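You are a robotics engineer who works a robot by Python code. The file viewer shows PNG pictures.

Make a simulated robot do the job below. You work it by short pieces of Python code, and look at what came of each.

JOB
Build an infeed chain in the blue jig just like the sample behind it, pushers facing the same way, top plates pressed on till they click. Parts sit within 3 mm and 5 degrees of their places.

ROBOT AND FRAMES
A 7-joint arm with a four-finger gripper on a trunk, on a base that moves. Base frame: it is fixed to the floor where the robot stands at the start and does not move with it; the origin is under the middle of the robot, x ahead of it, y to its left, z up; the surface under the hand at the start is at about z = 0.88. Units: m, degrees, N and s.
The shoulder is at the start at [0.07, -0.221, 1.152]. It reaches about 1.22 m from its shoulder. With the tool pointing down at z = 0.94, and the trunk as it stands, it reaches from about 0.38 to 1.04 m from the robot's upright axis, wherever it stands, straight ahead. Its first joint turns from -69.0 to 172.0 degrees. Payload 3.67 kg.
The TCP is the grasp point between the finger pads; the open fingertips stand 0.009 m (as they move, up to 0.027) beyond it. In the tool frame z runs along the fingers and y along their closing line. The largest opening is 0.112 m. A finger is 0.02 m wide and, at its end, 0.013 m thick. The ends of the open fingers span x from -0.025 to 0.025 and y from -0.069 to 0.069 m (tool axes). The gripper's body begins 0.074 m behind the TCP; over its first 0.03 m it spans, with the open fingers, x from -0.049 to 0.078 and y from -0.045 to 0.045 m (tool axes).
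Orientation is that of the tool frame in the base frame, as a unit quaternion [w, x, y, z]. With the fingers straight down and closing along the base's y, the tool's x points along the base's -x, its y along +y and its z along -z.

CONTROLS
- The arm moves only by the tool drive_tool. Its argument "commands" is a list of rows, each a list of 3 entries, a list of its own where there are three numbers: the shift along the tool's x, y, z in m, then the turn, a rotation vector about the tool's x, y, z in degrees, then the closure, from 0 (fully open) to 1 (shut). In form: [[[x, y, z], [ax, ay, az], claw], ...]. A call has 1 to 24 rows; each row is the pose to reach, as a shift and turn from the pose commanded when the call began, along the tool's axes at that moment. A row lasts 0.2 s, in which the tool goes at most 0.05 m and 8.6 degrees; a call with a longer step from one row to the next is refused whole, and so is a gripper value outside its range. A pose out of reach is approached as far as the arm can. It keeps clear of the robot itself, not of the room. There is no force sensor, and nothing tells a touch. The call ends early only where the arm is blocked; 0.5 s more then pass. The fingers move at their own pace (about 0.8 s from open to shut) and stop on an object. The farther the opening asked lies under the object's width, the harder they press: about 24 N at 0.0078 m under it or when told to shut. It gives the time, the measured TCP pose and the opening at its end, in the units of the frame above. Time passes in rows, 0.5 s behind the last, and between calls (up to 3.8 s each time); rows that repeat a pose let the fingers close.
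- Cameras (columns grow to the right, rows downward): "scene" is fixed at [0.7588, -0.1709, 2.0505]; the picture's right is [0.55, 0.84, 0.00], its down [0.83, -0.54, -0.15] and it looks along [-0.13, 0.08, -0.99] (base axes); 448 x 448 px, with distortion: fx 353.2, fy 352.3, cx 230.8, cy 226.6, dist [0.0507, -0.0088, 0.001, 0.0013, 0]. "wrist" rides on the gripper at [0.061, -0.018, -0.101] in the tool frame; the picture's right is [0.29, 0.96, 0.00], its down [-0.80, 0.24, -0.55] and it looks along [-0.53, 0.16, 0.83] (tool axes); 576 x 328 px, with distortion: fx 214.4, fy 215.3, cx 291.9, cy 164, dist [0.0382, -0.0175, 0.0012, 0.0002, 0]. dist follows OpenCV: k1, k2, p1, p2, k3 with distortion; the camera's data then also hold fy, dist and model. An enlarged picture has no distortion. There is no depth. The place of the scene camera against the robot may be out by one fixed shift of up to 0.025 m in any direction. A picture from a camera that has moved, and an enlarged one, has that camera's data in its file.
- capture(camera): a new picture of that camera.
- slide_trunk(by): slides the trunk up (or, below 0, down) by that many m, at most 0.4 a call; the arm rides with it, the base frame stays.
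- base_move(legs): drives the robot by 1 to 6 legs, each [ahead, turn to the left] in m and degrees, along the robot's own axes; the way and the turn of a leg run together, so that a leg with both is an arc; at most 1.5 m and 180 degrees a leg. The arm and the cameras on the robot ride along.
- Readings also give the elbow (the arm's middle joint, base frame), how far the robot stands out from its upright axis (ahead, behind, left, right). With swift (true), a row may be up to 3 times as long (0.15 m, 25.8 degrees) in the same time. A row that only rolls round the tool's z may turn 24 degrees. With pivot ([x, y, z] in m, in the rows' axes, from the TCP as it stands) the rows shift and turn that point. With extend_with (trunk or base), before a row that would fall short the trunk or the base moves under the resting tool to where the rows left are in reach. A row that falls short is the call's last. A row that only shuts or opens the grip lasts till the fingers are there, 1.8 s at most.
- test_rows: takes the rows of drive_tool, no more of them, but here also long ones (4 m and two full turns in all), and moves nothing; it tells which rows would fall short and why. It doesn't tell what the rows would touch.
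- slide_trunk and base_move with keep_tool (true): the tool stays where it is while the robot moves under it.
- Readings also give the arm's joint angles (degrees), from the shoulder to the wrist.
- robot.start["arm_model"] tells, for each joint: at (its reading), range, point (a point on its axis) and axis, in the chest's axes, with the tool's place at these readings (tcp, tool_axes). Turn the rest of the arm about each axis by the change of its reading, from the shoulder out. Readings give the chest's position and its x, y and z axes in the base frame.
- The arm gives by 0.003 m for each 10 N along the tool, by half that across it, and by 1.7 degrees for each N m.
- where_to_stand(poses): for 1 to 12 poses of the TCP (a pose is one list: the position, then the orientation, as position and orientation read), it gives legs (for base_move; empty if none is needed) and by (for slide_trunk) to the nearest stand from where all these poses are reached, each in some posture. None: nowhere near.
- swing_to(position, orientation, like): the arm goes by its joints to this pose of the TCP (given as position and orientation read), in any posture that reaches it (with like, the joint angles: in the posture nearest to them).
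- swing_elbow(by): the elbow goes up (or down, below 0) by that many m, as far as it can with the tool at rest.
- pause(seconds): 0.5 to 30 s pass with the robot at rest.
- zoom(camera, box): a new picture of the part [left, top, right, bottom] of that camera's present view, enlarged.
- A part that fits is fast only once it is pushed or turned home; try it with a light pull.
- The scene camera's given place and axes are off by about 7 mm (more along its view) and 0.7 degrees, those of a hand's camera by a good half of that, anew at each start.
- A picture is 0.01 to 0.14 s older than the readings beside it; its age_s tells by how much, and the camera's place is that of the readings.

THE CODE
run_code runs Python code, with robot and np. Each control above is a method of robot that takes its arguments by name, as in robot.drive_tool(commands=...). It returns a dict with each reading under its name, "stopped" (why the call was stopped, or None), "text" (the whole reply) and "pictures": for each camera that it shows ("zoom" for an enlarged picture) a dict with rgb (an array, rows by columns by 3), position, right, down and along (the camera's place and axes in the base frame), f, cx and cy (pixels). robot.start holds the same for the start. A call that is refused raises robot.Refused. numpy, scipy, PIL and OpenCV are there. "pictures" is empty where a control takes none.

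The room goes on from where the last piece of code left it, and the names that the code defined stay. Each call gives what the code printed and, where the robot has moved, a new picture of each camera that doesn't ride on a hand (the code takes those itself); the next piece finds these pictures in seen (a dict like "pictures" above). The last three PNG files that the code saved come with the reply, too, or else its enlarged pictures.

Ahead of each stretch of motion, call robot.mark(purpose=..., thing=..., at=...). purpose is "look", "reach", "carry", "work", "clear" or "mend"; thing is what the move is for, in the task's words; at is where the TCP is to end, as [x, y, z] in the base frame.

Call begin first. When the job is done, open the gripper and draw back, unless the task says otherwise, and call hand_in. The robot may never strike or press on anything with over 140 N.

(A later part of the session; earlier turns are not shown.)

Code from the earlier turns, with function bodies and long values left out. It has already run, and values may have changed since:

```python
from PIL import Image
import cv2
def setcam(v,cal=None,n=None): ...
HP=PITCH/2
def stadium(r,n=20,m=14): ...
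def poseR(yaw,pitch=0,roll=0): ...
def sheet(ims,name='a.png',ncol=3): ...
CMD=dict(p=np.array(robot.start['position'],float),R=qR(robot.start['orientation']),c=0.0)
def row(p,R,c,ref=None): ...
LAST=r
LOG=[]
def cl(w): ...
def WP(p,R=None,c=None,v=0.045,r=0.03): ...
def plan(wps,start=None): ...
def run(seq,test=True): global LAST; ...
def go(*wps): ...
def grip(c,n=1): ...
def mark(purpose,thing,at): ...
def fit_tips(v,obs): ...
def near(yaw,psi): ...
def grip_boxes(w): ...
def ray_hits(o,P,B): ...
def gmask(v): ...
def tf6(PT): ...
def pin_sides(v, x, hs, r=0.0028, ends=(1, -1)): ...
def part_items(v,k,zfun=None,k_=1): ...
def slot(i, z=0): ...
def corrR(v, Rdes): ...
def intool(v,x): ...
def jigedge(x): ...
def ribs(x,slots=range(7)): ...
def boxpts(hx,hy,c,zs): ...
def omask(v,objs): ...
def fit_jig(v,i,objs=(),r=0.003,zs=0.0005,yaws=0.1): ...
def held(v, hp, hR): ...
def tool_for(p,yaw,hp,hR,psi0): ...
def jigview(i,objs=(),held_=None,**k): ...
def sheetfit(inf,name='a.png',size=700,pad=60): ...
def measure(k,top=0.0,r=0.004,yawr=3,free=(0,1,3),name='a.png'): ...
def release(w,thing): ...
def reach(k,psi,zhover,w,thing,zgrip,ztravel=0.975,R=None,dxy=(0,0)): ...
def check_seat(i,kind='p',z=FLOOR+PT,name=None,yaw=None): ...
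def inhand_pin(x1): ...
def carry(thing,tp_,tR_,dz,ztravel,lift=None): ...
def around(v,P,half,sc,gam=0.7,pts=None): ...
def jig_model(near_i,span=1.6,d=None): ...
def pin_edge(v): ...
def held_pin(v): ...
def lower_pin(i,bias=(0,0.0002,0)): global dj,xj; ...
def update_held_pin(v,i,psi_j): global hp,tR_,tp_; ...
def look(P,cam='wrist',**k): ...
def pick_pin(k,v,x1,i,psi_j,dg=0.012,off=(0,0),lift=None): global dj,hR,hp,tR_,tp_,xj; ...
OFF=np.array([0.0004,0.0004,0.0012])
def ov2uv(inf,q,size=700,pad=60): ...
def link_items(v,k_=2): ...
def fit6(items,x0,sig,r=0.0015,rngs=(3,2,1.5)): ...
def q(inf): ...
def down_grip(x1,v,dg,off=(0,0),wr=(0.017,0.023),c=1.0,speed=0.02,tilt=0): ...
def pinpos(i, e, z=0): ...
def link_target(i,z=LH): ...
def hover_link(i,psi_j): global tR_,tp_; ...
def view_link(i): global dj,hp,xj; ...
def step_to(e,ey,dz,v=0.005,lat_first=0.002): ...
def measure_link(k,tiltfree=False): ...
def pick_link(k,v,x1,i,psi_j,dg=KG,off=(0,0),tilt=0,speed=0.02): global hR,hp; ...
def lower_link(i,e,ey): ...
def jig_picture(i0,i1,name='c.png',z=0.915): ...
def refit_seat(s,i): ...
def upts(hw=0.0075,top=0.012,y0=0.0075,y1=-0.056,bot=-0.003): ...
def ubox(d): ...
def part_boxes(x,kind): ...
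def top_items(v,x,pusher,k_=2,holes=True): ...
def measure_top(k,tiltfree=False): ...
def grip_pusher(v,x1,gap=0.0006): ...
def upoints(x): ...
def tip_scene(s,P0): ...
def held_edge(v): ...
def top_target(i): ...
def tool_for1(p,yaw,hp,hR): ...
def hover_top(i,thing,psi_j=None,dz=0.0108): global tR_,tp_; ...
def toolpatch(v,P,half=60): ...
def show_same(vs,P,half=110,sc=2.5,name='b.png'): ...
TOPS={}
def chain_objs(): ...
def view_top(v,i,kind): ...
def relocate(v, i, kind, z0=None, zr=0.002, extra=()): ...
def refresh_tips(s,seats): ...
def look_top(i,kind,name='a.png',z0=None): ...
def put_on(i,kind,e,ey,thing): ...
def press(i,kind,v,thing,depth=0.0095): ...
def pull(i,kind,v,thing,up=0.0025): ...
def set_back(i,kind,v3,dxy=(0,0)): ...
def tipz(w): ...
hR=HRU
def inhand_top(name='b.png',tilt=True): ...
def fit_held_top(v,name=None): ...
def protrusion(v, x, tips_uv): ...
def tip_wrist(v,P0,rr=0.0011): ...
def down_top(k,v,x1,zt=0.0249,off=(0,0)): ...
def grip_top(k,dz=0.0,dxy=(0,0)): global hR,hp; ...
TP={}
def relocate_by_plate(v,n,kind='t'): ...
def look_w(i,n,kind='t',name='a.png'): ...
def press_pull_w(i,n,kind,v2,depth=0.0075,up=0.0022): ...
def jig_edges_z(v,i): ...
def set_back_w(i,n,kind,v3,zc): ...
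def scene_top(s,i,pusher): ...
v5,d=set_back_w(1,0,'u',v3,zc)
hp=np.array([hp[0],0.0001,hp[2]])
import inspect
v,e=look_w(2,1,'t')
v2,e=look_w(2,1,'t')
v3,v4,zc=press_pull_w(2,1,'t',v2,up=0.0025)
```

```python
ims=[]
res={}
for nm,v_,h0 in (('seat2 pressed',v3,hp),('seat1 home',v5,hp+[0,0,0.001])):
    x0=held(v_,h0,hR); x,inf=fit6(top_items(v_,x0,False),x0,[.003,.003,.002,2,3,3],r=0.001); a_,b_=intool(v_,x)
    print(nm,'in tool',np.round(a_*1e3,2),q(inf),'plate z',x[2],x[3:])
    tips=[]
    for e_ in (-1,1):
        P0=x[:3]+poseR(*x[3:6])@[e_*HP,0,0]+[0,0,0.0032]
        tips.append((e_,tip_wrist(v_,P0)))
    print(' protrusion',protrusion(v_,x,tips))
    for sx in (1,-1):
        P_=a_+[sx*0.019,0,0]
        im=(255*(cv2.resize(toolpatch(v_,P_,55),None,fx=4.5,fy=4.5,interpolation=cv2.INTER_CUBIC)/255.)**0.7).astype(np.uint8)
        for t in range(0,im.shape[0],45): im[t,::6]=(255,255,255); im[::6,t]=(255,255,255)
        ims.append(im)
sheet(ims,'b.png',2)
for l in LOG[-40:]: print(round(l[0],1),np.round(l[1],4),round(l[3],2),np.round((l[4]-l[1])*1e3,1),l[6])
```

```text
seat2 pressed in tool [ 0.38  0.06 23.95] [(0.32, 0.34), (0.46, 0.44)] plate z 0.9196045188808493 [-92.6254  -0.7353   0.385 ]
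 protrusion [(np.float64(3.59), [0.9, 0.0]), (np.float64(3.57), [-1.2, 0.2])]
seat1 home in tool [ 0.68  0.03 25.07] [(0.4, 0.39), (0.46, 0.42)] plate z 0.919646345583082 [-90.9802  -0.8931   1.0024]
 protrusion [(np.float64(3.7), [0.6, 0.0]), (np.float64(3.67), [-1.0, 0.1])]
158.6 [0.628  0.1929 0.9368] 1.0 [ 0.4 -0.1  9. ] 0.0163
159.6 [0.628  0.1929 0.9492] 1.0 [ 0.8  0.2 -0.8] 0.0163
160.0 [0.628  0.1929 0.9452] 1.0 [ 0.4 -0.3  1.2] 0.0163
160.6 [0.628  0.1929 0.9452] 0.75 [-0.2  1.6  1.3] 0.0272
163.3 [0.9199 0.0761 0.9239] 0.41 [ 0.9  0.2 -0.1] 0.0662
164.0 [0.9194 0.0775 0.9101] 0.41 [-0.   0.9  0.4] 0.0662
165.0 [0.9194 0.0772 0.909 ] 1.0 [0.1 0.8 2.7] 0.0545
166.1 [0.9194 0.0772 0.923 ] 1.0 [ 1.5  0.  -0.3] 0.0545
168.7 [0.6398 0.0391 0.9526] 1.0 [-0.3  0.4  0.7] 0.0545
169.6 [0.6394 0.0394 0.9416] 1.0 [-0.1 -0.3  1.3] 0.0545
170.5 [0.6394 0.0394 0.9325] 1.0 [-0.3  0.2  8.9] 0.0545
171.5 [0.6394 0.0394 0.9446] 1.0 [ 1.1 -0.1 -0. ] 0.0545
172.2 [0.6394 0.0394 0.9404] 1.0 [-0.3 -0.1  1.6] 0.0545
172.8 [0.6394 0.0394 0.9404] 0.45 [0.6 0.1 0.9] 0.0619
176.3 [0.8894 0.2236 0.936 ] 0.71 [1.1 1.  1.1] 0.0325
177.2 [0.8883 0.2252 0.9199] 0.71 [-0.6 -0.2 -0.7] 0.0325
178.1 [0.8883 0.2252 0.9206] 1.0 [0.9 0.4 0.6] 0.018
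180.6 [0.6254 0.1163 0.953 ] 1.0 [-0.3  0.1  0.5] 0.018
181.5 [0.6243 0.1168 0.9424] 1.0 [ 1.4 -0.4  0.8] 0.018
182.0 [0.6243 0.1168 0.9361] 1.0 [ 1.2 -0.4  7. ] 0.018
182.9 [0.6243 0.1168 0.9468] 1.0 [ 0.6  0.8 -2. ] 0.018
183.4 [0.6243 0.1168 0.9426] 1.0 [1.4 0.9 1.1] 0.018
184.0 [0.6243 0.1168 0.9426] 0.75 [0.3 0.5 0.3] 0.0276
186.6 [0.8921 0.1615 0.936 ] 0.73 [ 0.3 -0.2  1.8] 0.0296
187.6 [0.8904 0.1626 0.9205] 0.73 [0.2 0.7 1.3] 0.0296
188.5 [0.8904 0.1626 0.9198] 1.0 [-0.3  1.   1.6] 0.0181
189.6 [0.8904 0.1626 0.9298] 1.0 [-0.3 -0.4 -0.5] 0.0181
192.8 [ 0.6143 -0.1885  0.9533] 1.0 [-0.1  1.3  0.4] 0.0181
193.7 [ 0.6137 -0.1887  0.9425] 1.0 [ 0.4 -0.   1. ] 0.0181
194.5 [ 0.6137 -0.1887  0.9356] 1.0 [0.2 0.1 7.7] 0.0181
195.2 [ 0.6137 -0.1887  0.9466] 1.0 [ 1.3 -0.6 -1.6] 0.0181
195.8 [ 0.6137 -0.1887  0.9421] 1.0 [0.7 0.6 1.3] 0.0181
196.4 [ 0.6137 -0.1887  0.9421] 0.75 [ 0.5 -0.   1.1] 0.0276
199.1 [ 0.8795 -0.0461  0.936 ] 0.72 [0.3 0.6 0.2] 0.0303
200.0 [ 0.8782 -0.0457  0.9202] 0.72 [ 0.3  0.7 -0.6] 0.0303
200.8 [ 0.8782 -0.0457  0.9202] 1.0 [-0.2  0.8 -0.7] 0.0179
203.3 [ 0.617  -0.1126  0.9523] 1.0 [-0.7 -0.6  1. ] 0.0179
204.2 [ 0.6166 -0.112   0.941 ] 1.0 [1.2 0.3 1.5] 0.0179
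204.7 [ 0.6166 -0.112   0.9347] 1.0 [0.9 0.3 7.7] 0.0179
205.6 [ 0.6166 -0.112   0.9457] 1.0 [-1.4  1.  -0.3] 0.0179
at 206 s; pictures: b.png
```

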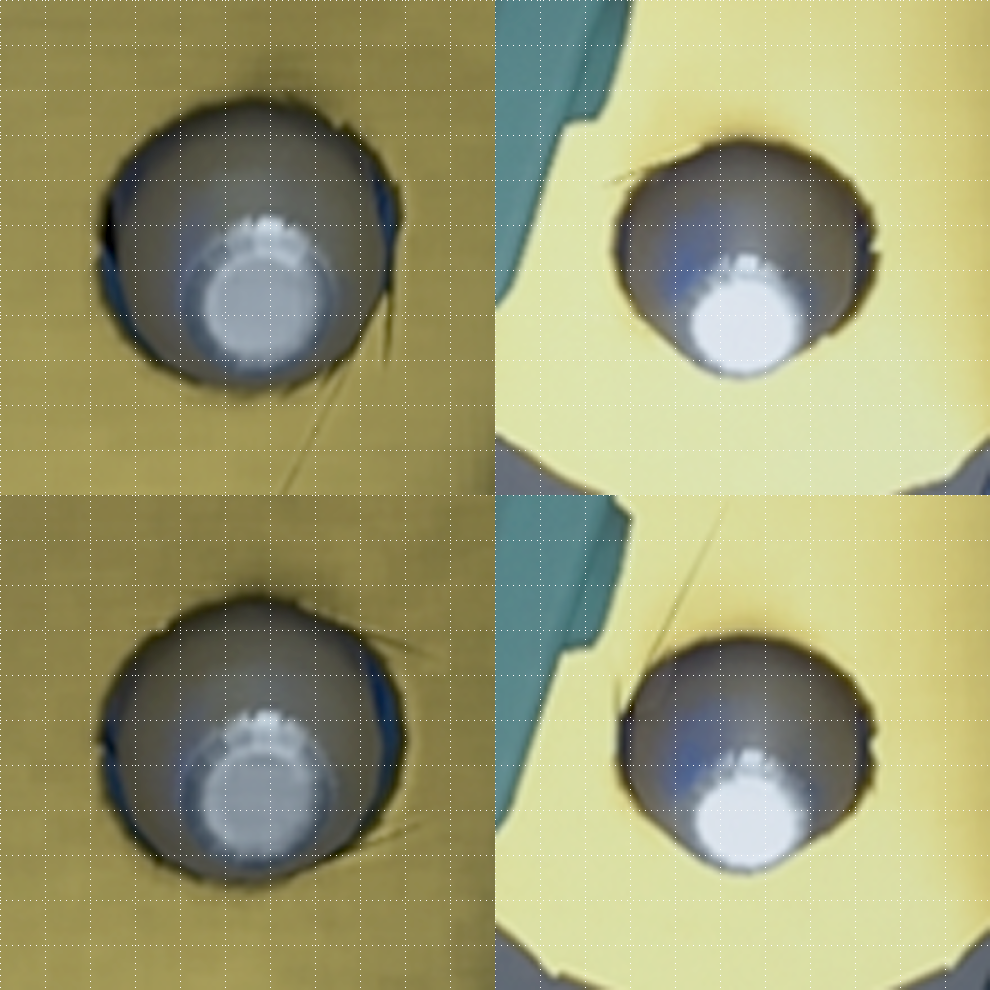

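```python
mark('mend','lift freed top plate clear of its pins',[0.6178,-0.1118,0.9625])
go(WP([CMD['p'][0],CMD['p'][1],0.9612],v=0.008))
v,e=look_w(2,1,'t'); _=fit_held_top(v)
```

```text
t=206.6 rows=3 cmd [ 0.6166 -0.112   0.9612] [266.93   0.     0.  ] c=1.000 | read-cmd [-1.4  0.3 -0.4] [266.76  -0.08   0.08] w 0.0179 q [154, 23, 6, 129, -46, -34, -35]
real tool [ 0.6179 -0.1119  0.9626] -cmd [1.21 0.1  1.39] read [ 0.8  1.  -0.2] [(0.49, 0.27)] yaw 0.02
to go [ -0.5   -0.3  -19.53] yaw -0.18 tilt [0.03 0.01]
in tool [ 0.21  0.15 24.29] [ 0.69 -0.09  2.17] [(0.36, 0.4), (0.6, 0.39)] w 0.0179
at 207 s; pictures: scene, a.png
```

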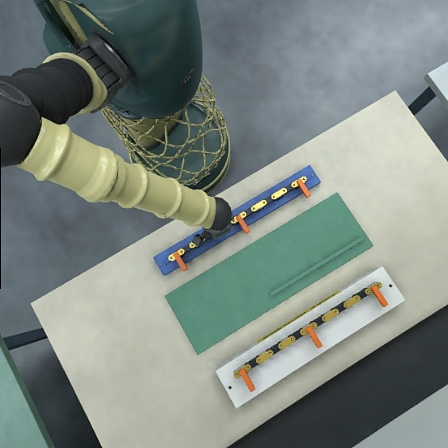

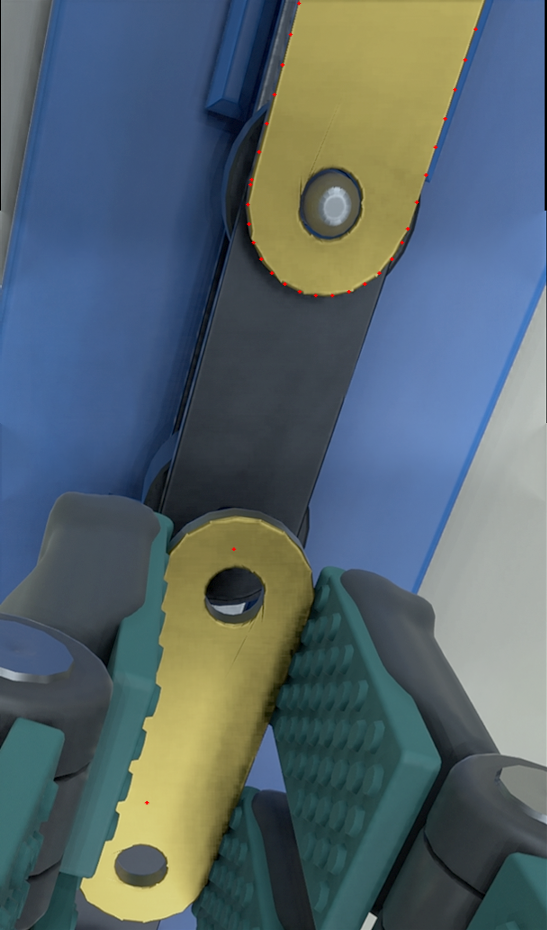

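```python
mark('carry','top plate',[0.6178,-0.1118,0.9436])
go(WP([0.6164,-0.1123,0.953],v=0.008,r=0.001),WP([0.6164,-0.1123,0.9412],v=0.004))
v2,e=look_w(2,1,'t'); _=fit_held_top(v2)
```

```text
t=208.0 rows=5 cmd [ 0.6164 -0.1123  0.9412] [266.93   0.     0.  ] c=1.000 | read-cmd [1.  0.7 0.5] [266.76  -0.     0.16] w 0.0179 q [152, 22, 5, 129, -47, -31, -34]
real tool [ 0.618  -0.1116  0.9438] -cmd [1.63 0.65 2.58] read [1.6 0.7 1.6] [(0.46, 0.32)] yaw -0.07
to go [-0.69 -0.55 -0.72] yaw -0.19 tilt [-0.05  0.06]
in tool [ 0.42  0.03 23.85] [ 0.79 -0.83  0.32] [(0.34, 0.37), (0.47, 0.42)] w 0.0179
at 208 s; pictures: scene, a.png
```

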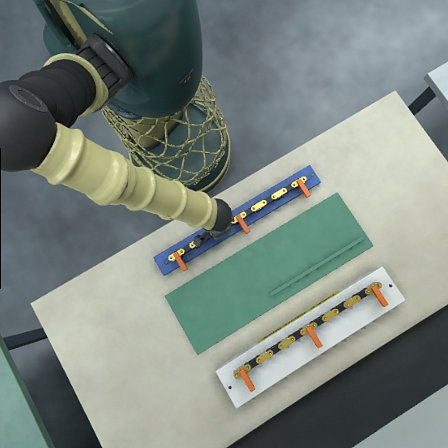

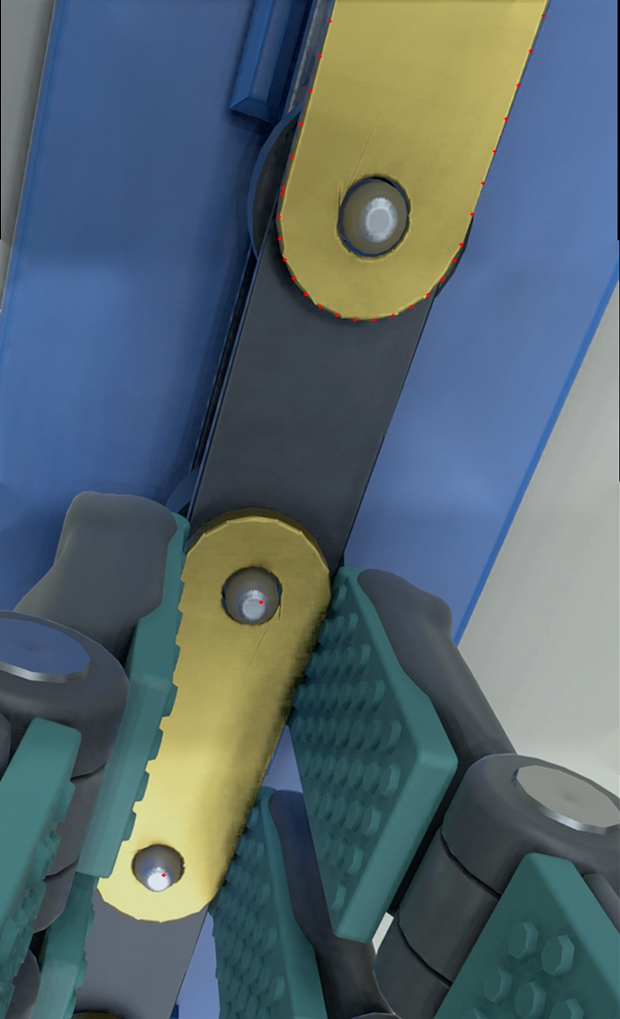

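```python
v3,v4,zc=press_pull_w(2,1,'t',v2,depth=0.0103,up=0.0025)
print([jig_edges_z(v_,2) for v_ in (v2,v3,v4)])
```

```text
t=209.3 rows=3 cmd [ 0.6164 -0.1123  0.932 ] [266.93   0.     0.  ] c=1.000 | read-cmd [1.1 0.9 9. ] [266.76  -0.17   0.32] w 0.0179 q [152, 22, 5, 129, -47, -31, -35]
real tool [ 0.6179 -0.1116  0.9429] -cmd [ 1.5   0.71 10.91] read [1.3 1.3 9.2] [(0.44, 0.25)] yaw -0.01
to go [-0.64 -0.67  0.17] yaw -0.28 tilt [-0.21  0.22]
in tool [ 0.42  0.05 22.87] [ 0.67 -0.9  -0.12] [(0.32, 0.35), (0.47, 0.44)] w 0.0179
t=210.4 rows=3 cmd [ 0.6164 -0.1123  0.9454] [266.93   0.     0.  ] c=1.000 | read-cmd [0.2 0.4 0.9] [266.68  -0.08   0.08] w 0.0179 q [152, 22, 5, 129, -46, -31, -35]
real tool [ 0.6176 -0.1119  0.9469] -cmd [1.22 0.44 1.51] read [1.2 0.9 0.9] [(0.47, 0.31)] yaw -0.0
to go [-0.26 -0.33 -3.84] yaw -0.2 tilt [-0.04  0.01]
in tool [ 0.25  0.18 23.27] [ 0.48 -0.06  0.73] [(0.34, 0.41), (0.69, 0.44)] w 0.0179
[(np.float64(0.9444809300729874), np.int64(19), np.int64(27), 0.1), (np.float64(0.943346214435122), np.int64(22), np.int64(32), 0.09), (np.float64(0.947688147780601), np.int64(18), np.int64(27), 0.09)]
at 210 s; pictures: scene, a.png, b.png
```

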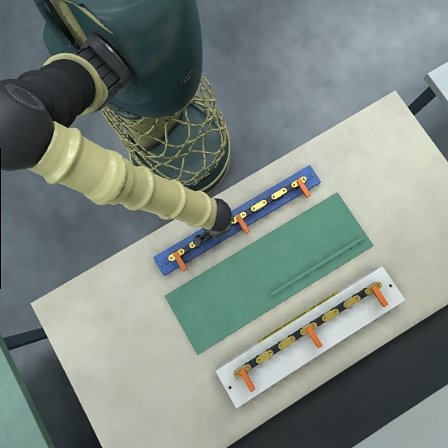

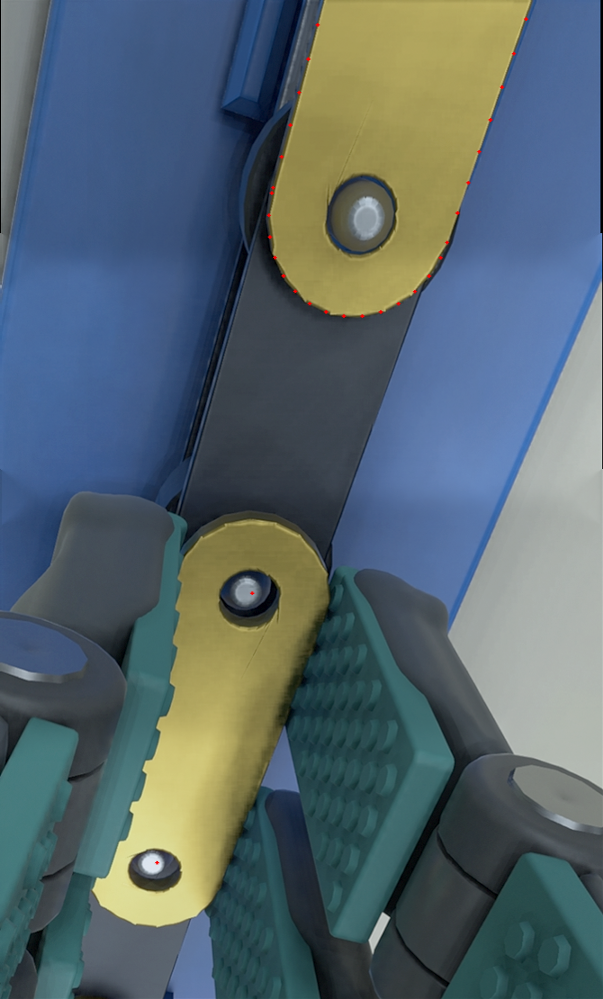

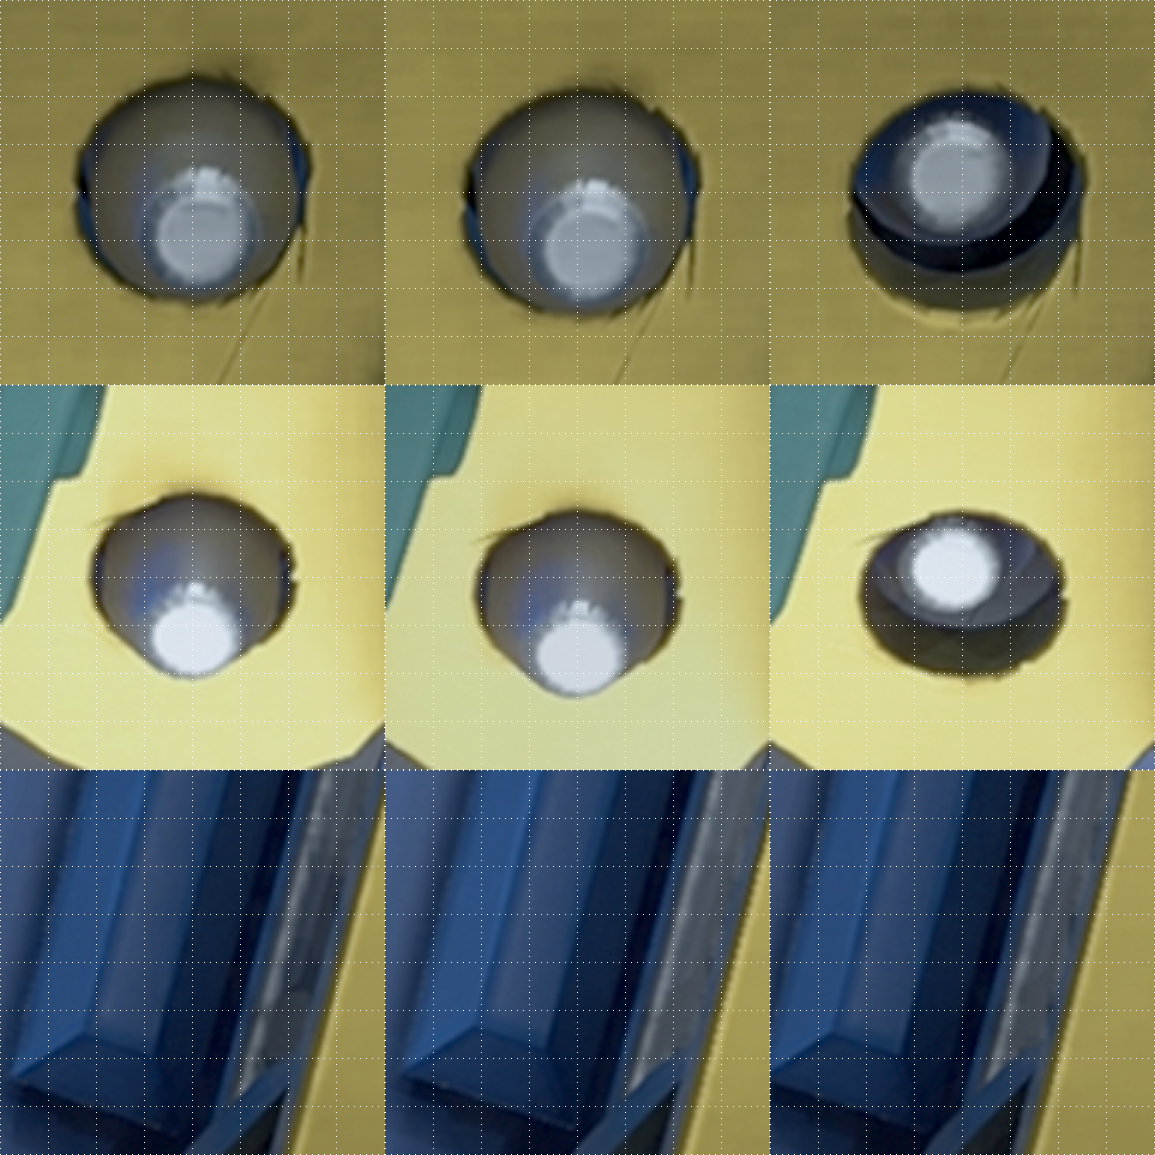

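```python
print([round(tipz(w_),4) for w_ in (0.0,0.008,0.018,0.028,0.0545)])
hp=np.array([0.0003,0.0001,0.0231])
mark('mend','lift freed top plate clear of its pins',[0.6177,-0.1119,0.9775])
go(WP([CMD['p'][0],CMD['p'][1],0.976],v=0.012))
v,e=look_w(2,1,'t'); _=fit_held_top(v)
```

```text
[np.float64(0.0247), np.float64(0.0256), np.float64(0.0263), np.float64(0.0266), np.float64(0.0253)]
t=211.5 rows=3 cmd [ 0.6164 -0.1123  0.976 ] [266.93   0.     0.  ] c=1.000 | read-cmd [ 0.1 -0.5  0.4] [266.68  -0.08   0.08] w 0.0179 q [156, 24, 6, 129, -45, -36, -36]
real tool [ 0.6177 -0.1123  0.9783] -cmd [1.27 0.03 2.29] read [ 0.5 -0.4  0.6] [(0.5, 0.25)] yaw 0.01
to go [ -0.31   0.04 -36.14] yaw -0.17 tilt [-0.03 -0.  ]
in tool [ 0.56 -0.05 22.57] [ 0.82 -1.57 -0.13] [(0.27, 0.35), (0.42, 0.29)] w 0.0179
at 211 s; pictures: scene, a.png
```

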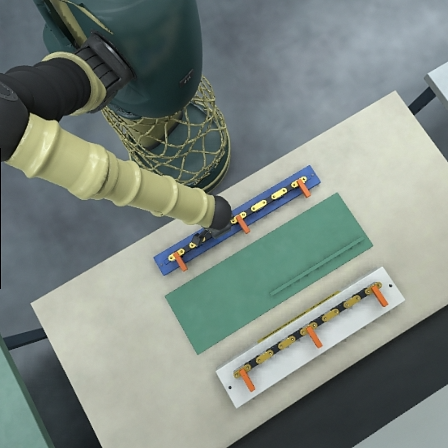

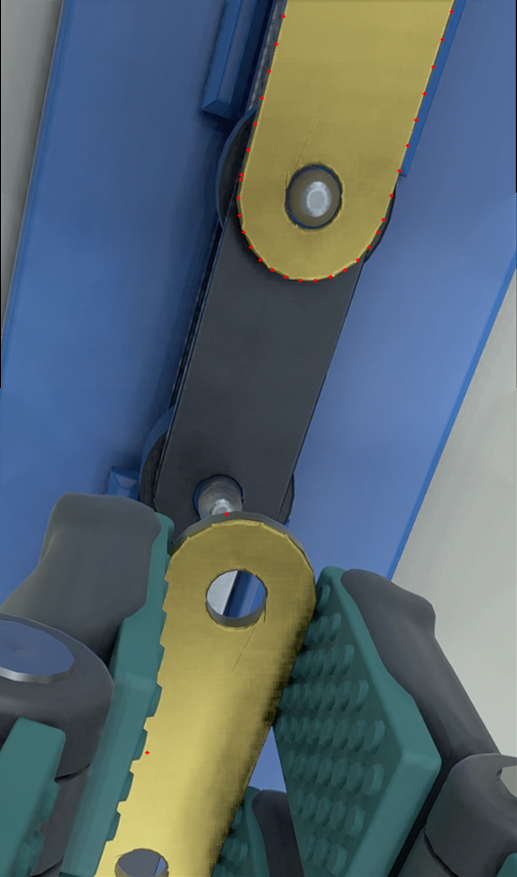

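```python
mark('carry','top plate',[0.6178,-0.1118,0.9427])
go(WP([0.6164,-0.1123,0.952],v=0.012,r=0.001),WP([0.6164,-0.1123,0.9405],v=0.004))
v2,e=look_w(2,1,'t'); _=fit_held_top(v2)
```

```text
t=212.8 rows=6 cmd [ 0.6164 -0.1123  0.9405] [266.93   0.     0.  ] c=1.000 | read-cmd [0.9 0.3 2. ] [266.68  -0.08   0.08] w 0.0179 q [152, 22, 5, 129, -47, -31, -34]
real tool [ 0.6184 -0.1122  0.9435] -cmd [2.02 0.07 3.02] read [2.4 0.2 2.5] [(0.48, 0.22)] yaw 0.03
to go [-1.05 -0.01 -1.38] yaw -0.27 tilt [-0.06 -0.04]
in tool [ 0.41  0.13 22.84] [ 0.64 -0.62  0.31] [(0.31, 0.35), (0.53, 0.4)] w 0.0179
at 213 s; pictures: scene, a.png
```

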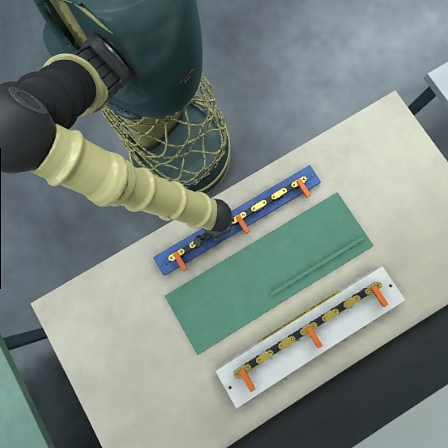

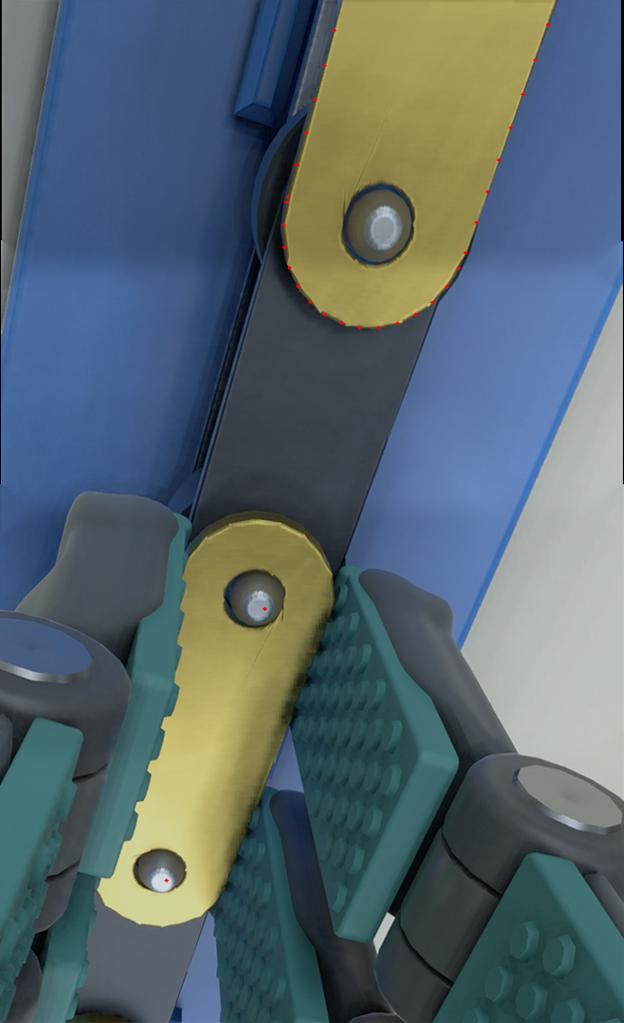

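```python
mark('mend','put fingertips on top plate',[0.6178,-0.112,0.950])
grip(cl(0.024))
p=np.array([0.6165,-0.1123,0.9492]); R=CMD['R']
run([((CMD['p']+p)/2,R,cl(0.024)),(p,R,cl(0.024)),(p,R,cl(0.016)),(p,R,cl(0.0085))],test=False)
def look_free(i,n,name='a.png'):
    s=np.sign(CMD['R'][1,0]); P=np.array([slot(i)+[a,b,z] for a in (-.014,.014) for b in (s*.075,-s*0.03) for z in (0.02,0.03)])
    v=look(P);v['w']=LAST['grip_width']
    v['n']=np.r_[v['cmd']+OFF-v['tp'],0,0,0]; v['n'][2]=0; setcam(v)
    m=omask(v,[])
    it=[(v,tf6(stadium(0.009,30,30)),dict(colw=[1,0,-.5],sign=-1,k=2,mask=m,thr=0.8))]
    x,inf=fit6(it,TP[n],[.005,.005,.002,0.3,1e-3,1e-3],r=0.003); v['n'][:3]-=(x-TP[n])[:3]; setcam(v)
    print('real tool',v['TP'],'-cmd',np.round((v['TP']-v['cmd'])*1e3,2),'read',np.round((v['tp']-v['cmd'])*1e3,1),q(inf),'w',v['w'])
    Image.fromarray(v['rgb']).save(name); return v
v6=look_free(2,1)
```

```text
t=213.4 rows=1 cmd [ 0.6164 -0.1123  0.9405] [266.93   0.     0.  ] c=0.786 | read-cmd [0.5 1.  0.6] [266.68  -0.08   0.08] w 0.0237 q [152, 22, 5, 129, -47, -31, -34]
t=214.9 rows=4 cmd [ 0.6165 -0.1123  0.9492] [266.93   0.     0.  ] c=0.924 | read-cmd [ 0.4 -0.1  0.6] [266.68  -0.17   0.16] w 0.0087 q [153, 23, 6, 129, -46, -32, -35]
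real tool [ 0.6181 -0.1128  0.9511] -cmd [ 1.61 -0.5   1.85] read [ 1.  -0.3  1. ] [(0.49, 0.31)] w 0.0087
at 215 s; pictures: scene, a.png
```

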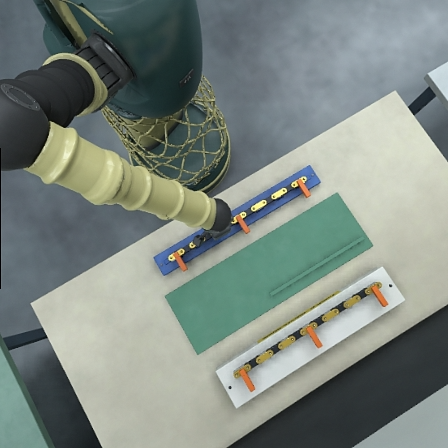

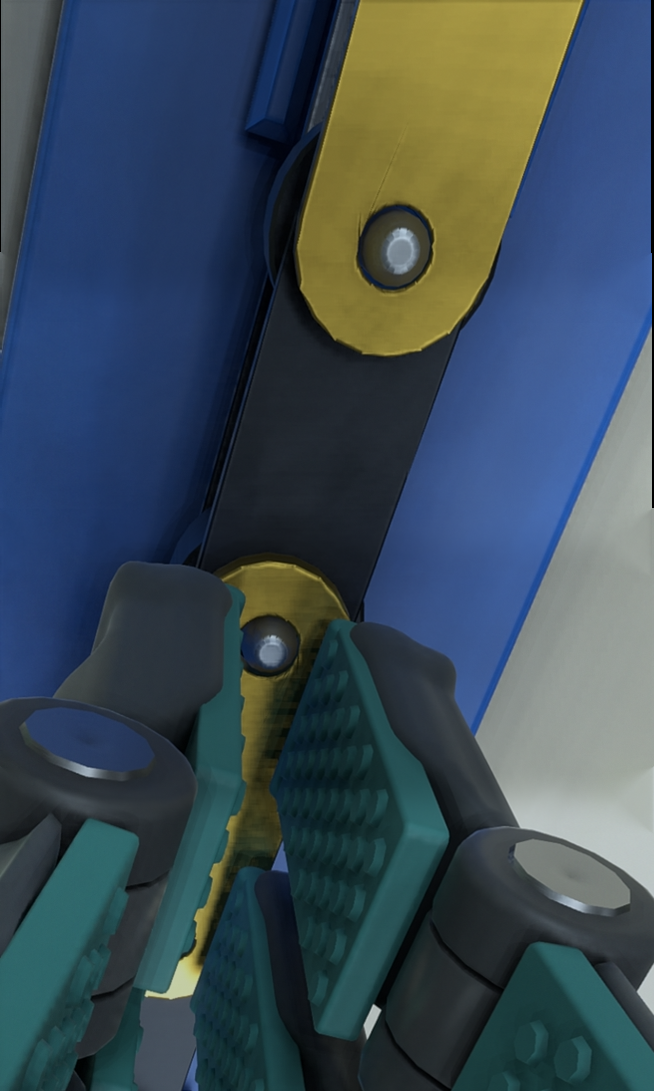

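```python
mark('work','press top plate home',[0.6178,-0.112,0.947])
try:
    go(WP([0.6164,-0.1121,0.9308],v=0.004))
except RuntimeError as ex: print('EX',ex)
v7=look_free(2,1); print(LAST['text'][:600])
```

```text
t=216.1 rows=5 cmd [ 0.6164 -0.1121  0.9308] [266.93   0.     0.  ] c=0.924 | read-cmd [ 0.9  0.9 13.9] [266.68  -0.01   0.49] w 0.0087 q [152, 22, 5, 129, -47, -31, -34]
real tool [ 0.6176 -0.1118  0.9471] -cmd [ 1.18  0.28 16.3 ] read [ 2.5  1.  14.7] [(0.47, 0.28)] w 0.0087
time_s: 216.1
position: [0.6173, -0.1112, 0.9447]
orientation: [0.003, -0.686, 0.727, -0.003]
grip_width: 0.0087
joint angles: [152.2, 22.0, 5.3, 129.3, -46.7, -31.0, -34.4]
elbow: [0.4297, -0.308, 1.5639]
joints allow a turn about the tool's z of: [210.0, -160.0]
trunk travel left (down, up): [-0.6, 0.24]
robot x, y, heading: [-0.0036, 0.0016, 15.5]
stands out: [0.631, 0.28, 0.3, 0.495]
chest position: [-0.0009, -0.0007, 1.1526]
chest axes: [[0.9616, 0.2744, 0.0019], [-0.2744, 0.9616, -0.0004], [-0.0019, -0.0001, 1.0]]
at 216 s; pictures: scene, a.png
```

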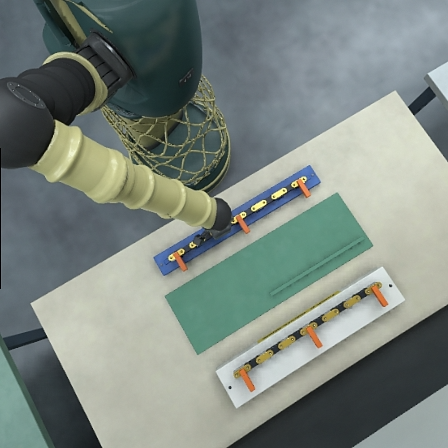

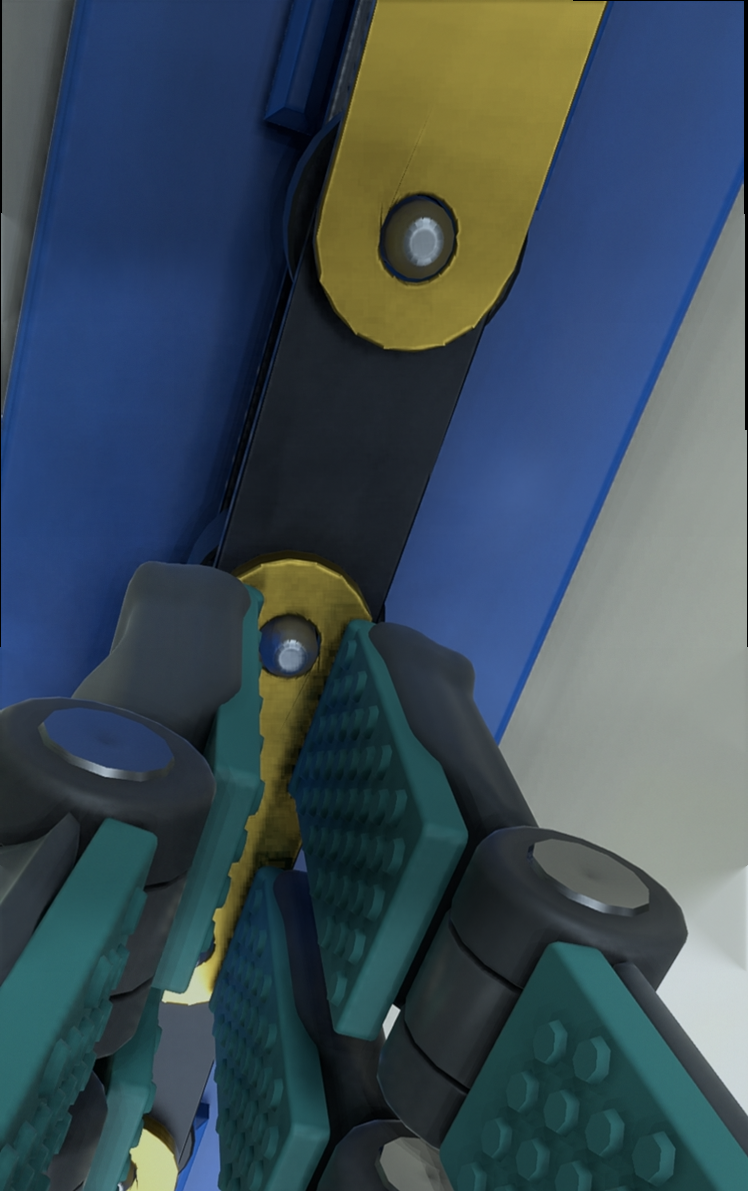

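```python
mark('reach','top plate',[0.6178,-0.112,0.9447])
R=CMD['R']; xy=[0.6165,-0.1121]
run([(np.r_[xy,0.940],R,CMD['c']),(np.r_[xy,0.9485],R,CMD['c']),(np.r_[xy,0.9485],R,cl(0.025)),(np.r_[xy,0.9455],R,cl(0.025)),(np.r_[xy,0.9430],R,cl(0.025)),(np.r_[xy,0.9430],R,1.0)],test=False)
hp=np.array([0.0003,0.0001,0.0250])
v3,e=look_w(2,1,'t'); _,a_,_b,_i=fit_held_top(v3)
```

```text
t=217.9 rows=6 cmd [ 0.6165 -0.1121  0.943 ] [266.93   0.     0.  ] c=1.000 | read-cmd [ 0.5 -0.4 -0.3] [266.76  -0.08   0.08] w 0.018 q [152, 23, 6, 129, -47, -32, -34]
real tool [ 0.6181 -0.1119  0.9444] -cmd [1.56 0.16 1.44] read [1.9 0.6 0.4] [(0.47, 0.25)] yaw 0.04
to go [-0.79 -0.28 -0.39] yaw -0.32 tilt [-0.01  0.2 ]
in tool [ 0.37  0.08 24.69] [ 0.74 -0.81  0.22] [(0.34, 0.33), (0.47, 0.42)] w 0.018
at 218 s; pictures: scene, a.png
```

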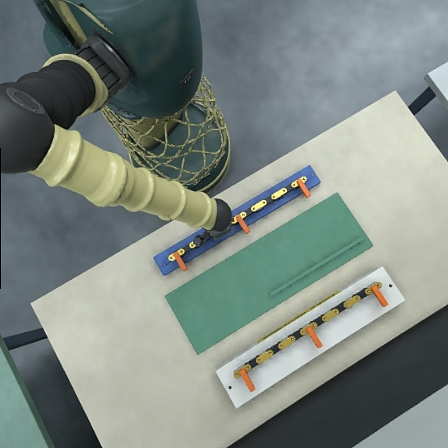

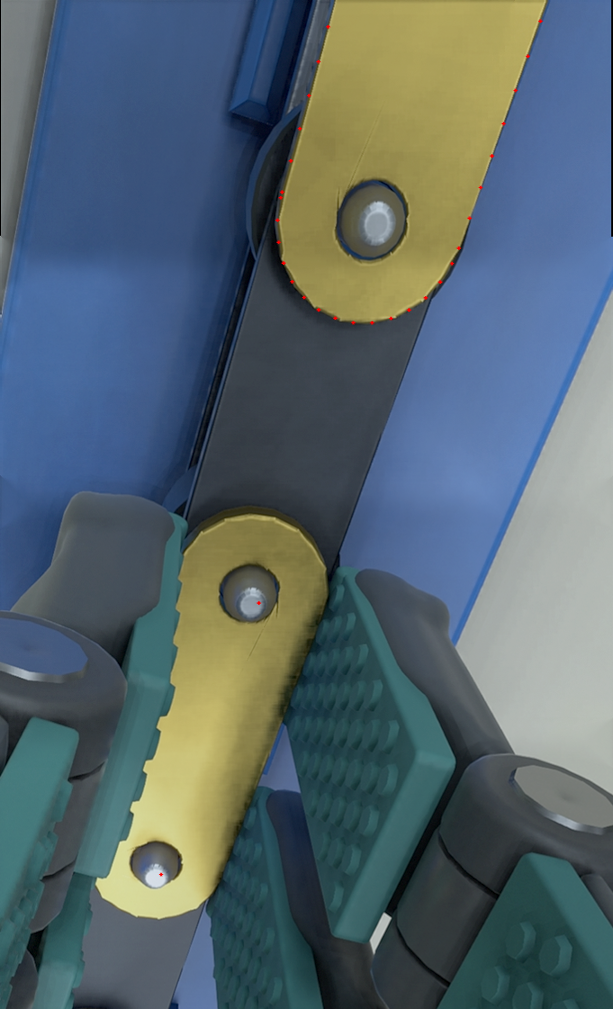

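```python
hp=np.array([0.0003,0.0001,0.0248])
mark('work','light pull on top plate',[0.6178,-0.112,0.9472])
go(WP([CMD['p'][0],CMD['p'][1],0.9466],v=0.006)); v4,e=look_w(2,1,'t'); _=fit_held_top(v4)
def cmp_sheet(vs):
    ims=[]
    for P_,h in ((hp+[0.019,0,0],55),(hp+[-0.019,0,0],55),(hp+[0.066,-0.012,0.022],55)):
        for v_ in vs:
            im=(255*(cv2.resize(toolpatch(v_,P_,h),None,fx=3.5,fy=3.5,interpolation=cv2.INTER_CUBIC)/255.)**0.7).astype(np.uint8)
            for t in range(0,im.shape[0],48): im[t,::6]=(255,255,255); im[::6,t]=(255,255,255)
            ims.append(im)
    sheet(ims,'b.png',len(vs))
cmp_sheet([v3,v4]); print([jig_edges_z(v_,2) for v_ in (v3,v4)])
```

```text
t=218.4 rows=1 cmd [ 0.6165 -0.1121  0.9466] [266.93   0.     0.  ] c=1.000 | read-cmd [ 0.4 -0.1 -1. ] [266.76  -0.16  -0.  ] w 0.018 q [152, 23, 6, 129, -47, -32, -34]
real tool [ 0.6183 -0.112   0.9459] -cmd [ 1.85  0.09 -0.69] read [ 2.   0.8 -0.9] [(0.48, 0.24)] yaw 0.38
to go [-1.03 -0.22 -2.06] yaw -0.18 tilt [-0.05  0.09]
in tool [ 0.39  0.05 24.75] [ 0.74 -0.85  0.31] [(0.33, 0.39), (0.44, 0.42)] w 0.018
[(np.float64(0.9452258056169158), np.int64(20), np.int64(27), 0.1), (np.float64(0.9461966065430363), np.int64(0), np.int64(26), 0.1)]
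at 218 s; pictures: scene, a.png, b.png
```

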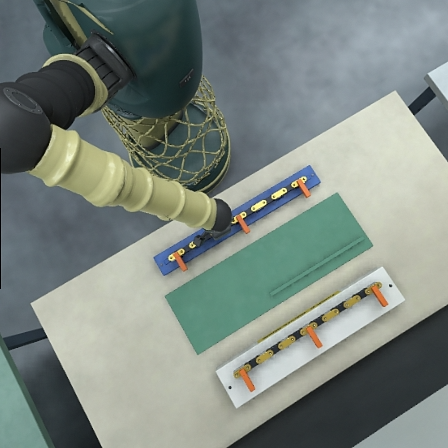

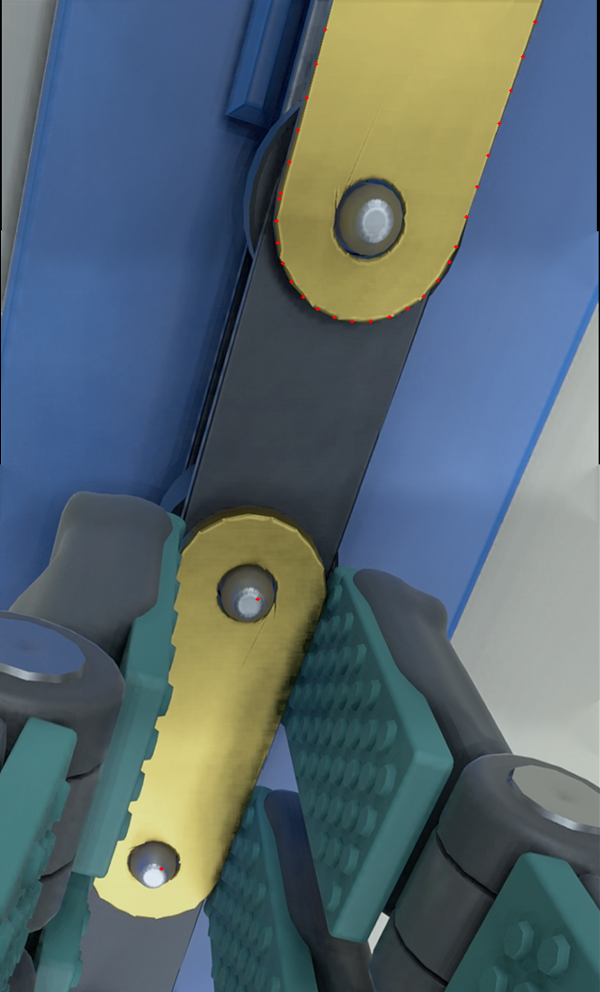

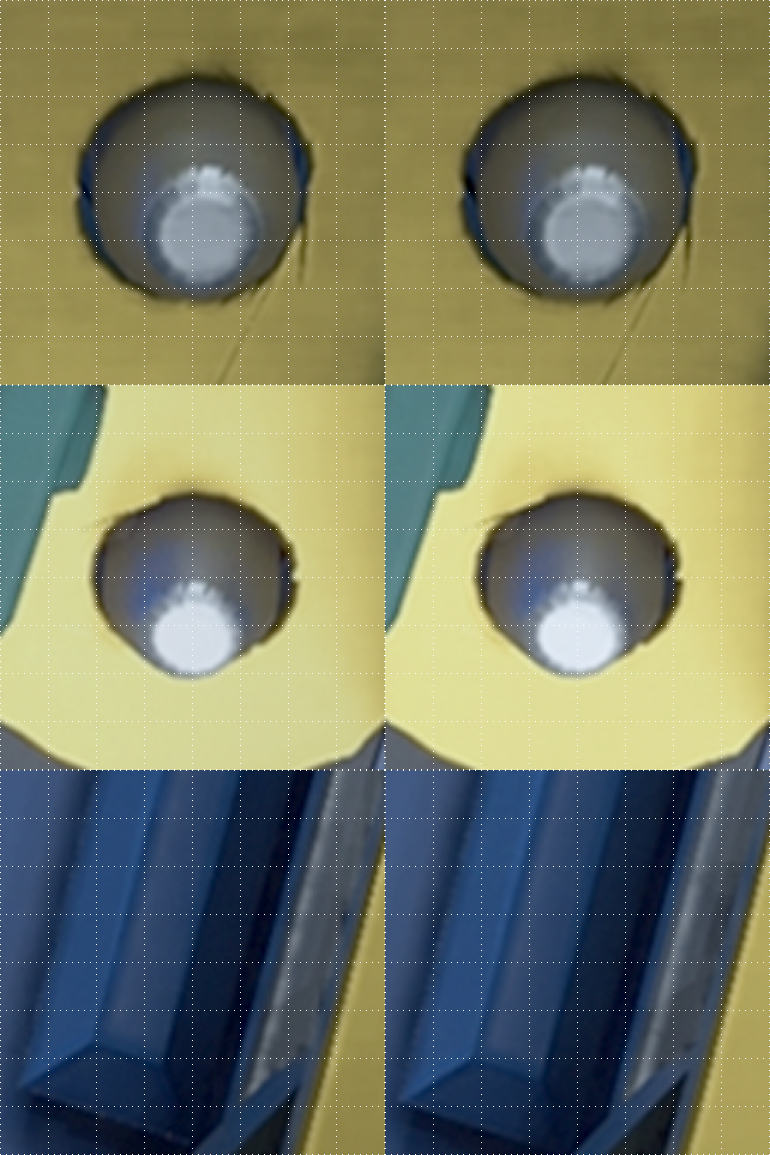

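```python
v5,d=set_back_w(2,1,'t',v3,0.9436)
print(jig_edges_z(v5,2)); _=fit_held_top(v5); cmp_sheet([v3,v4,v5])
```

```text
t=219.0 rows=2 cmd [ 0.6165 -0.1121  0.9416] [266.93   0.     0.  ] c=1.000 | read-cmd [-0.5  0.2  0.4] [266.76  -0.16  -0.  ] w 0.018 q [152, 23, 6, 129, -47, -32, -34]
real tool [ 0.6183 -0.112   0.9445] -cmd [1.83 0.08 2.86] read [ 0.8 -0.2  1.8] [(0.48, 0.24)] yaw -0.02
to go [-1.03 -0.2  -0.61] yaw -0.26 tilt [-0.01  0.15]
height against pressed pose 0.05420783938359097
(np.float64(0.9452800134562994), np.int64(21), np.int64(28), 0.12)
in tool [ 0.36  0.07 24.77] [ 0.74 -0.83  0.22] [(0.34, 0.36), (0.46, 0.41)] w 0.018
at 219 s; pictures: scene, a.png, b.png
```

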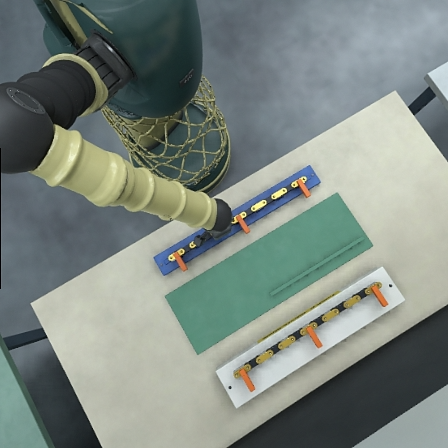

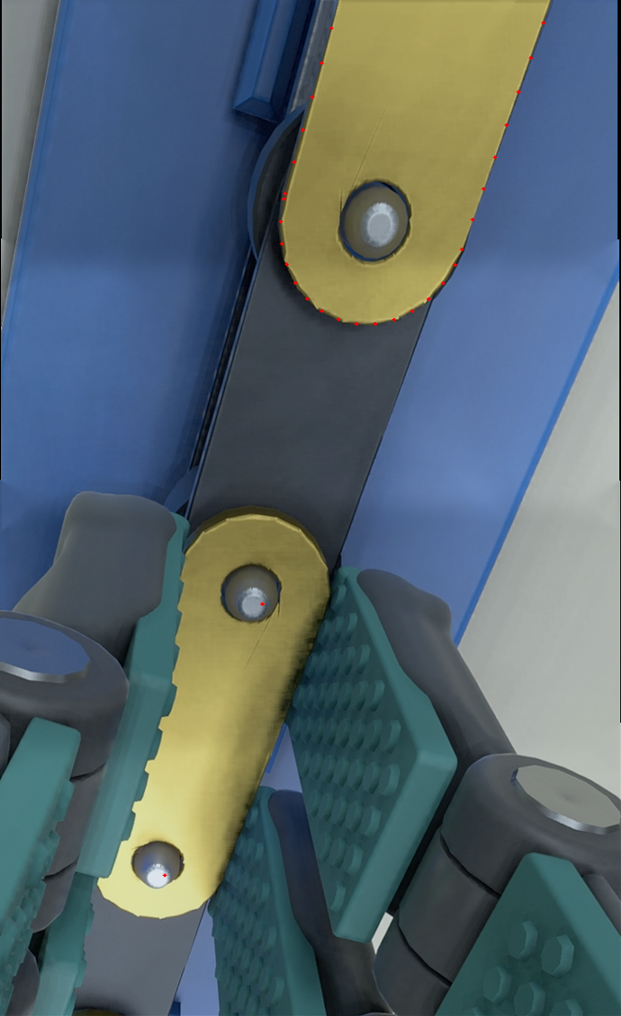

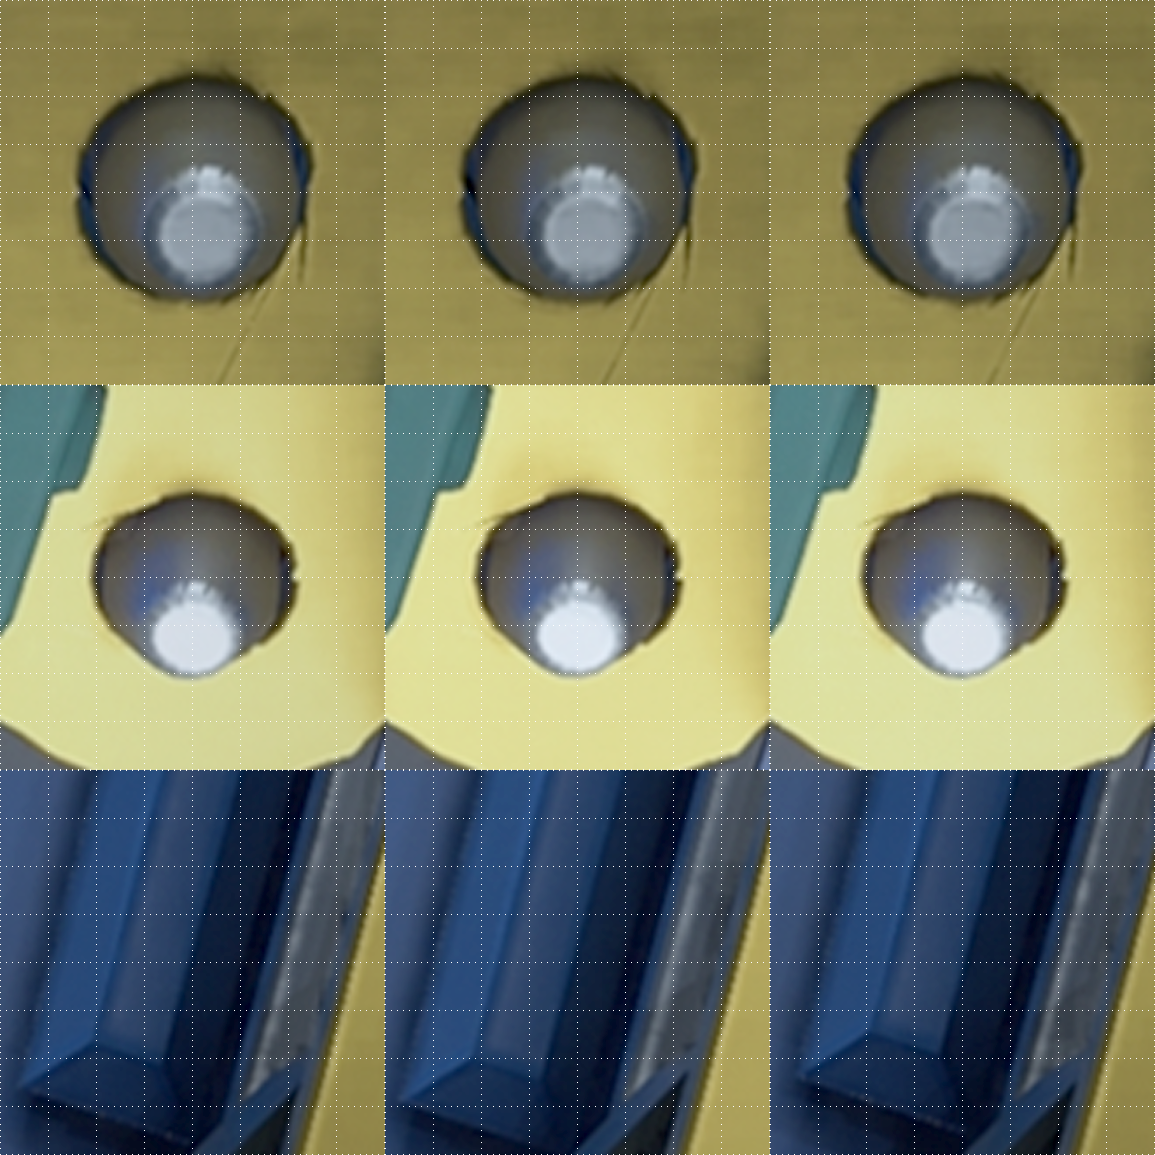

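```python
TOPS[2]='t'
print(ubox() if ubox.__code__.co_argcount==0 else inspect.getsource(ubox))
best=None
for tgt in ([0.58,-0.42,1.08],[0.60,-0.42,1.06],[0.62,-0.44,1.06]):
    st=dict(p=CMD['p'],R=CMD['R'],c=cl(0.028))
    seq=plan([WP([0.6165,-0.1121,1.03],r=0.035),WP(tgt,c=0.0)],start=st)
    t=robot.test_rows(commands=[row(*s_) for s_ in seq])['text']; print(tgt,len(seq),t[:200])
    if 'every row' in t: best=tgt; break
assert best
mark('clear','infeed chain',best); grip(cl(0.028))
go(WP([0.6165,-0.1121,1.03],r=0.035),WP(best,c=0.0))
s=jig_picture(0,6)
```

```text
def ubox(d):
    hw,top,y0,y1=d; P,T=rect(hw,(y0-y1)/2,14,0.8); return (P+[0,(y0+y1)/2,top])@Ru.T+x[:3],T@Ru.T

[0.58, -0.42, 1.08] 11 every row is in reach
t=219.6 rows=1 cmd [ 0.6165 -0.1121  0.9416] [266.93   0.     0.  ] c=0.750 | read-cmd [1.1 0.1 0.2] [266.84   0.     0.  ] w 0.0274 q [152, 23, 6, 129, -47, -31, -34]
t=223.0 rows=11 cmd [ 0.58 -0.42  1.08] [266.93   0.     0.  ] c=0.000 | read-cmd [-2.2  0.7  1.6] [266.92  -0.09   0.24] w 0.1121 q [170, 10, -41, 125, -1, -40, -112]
at 223 s; pictures: scene, c.png
```

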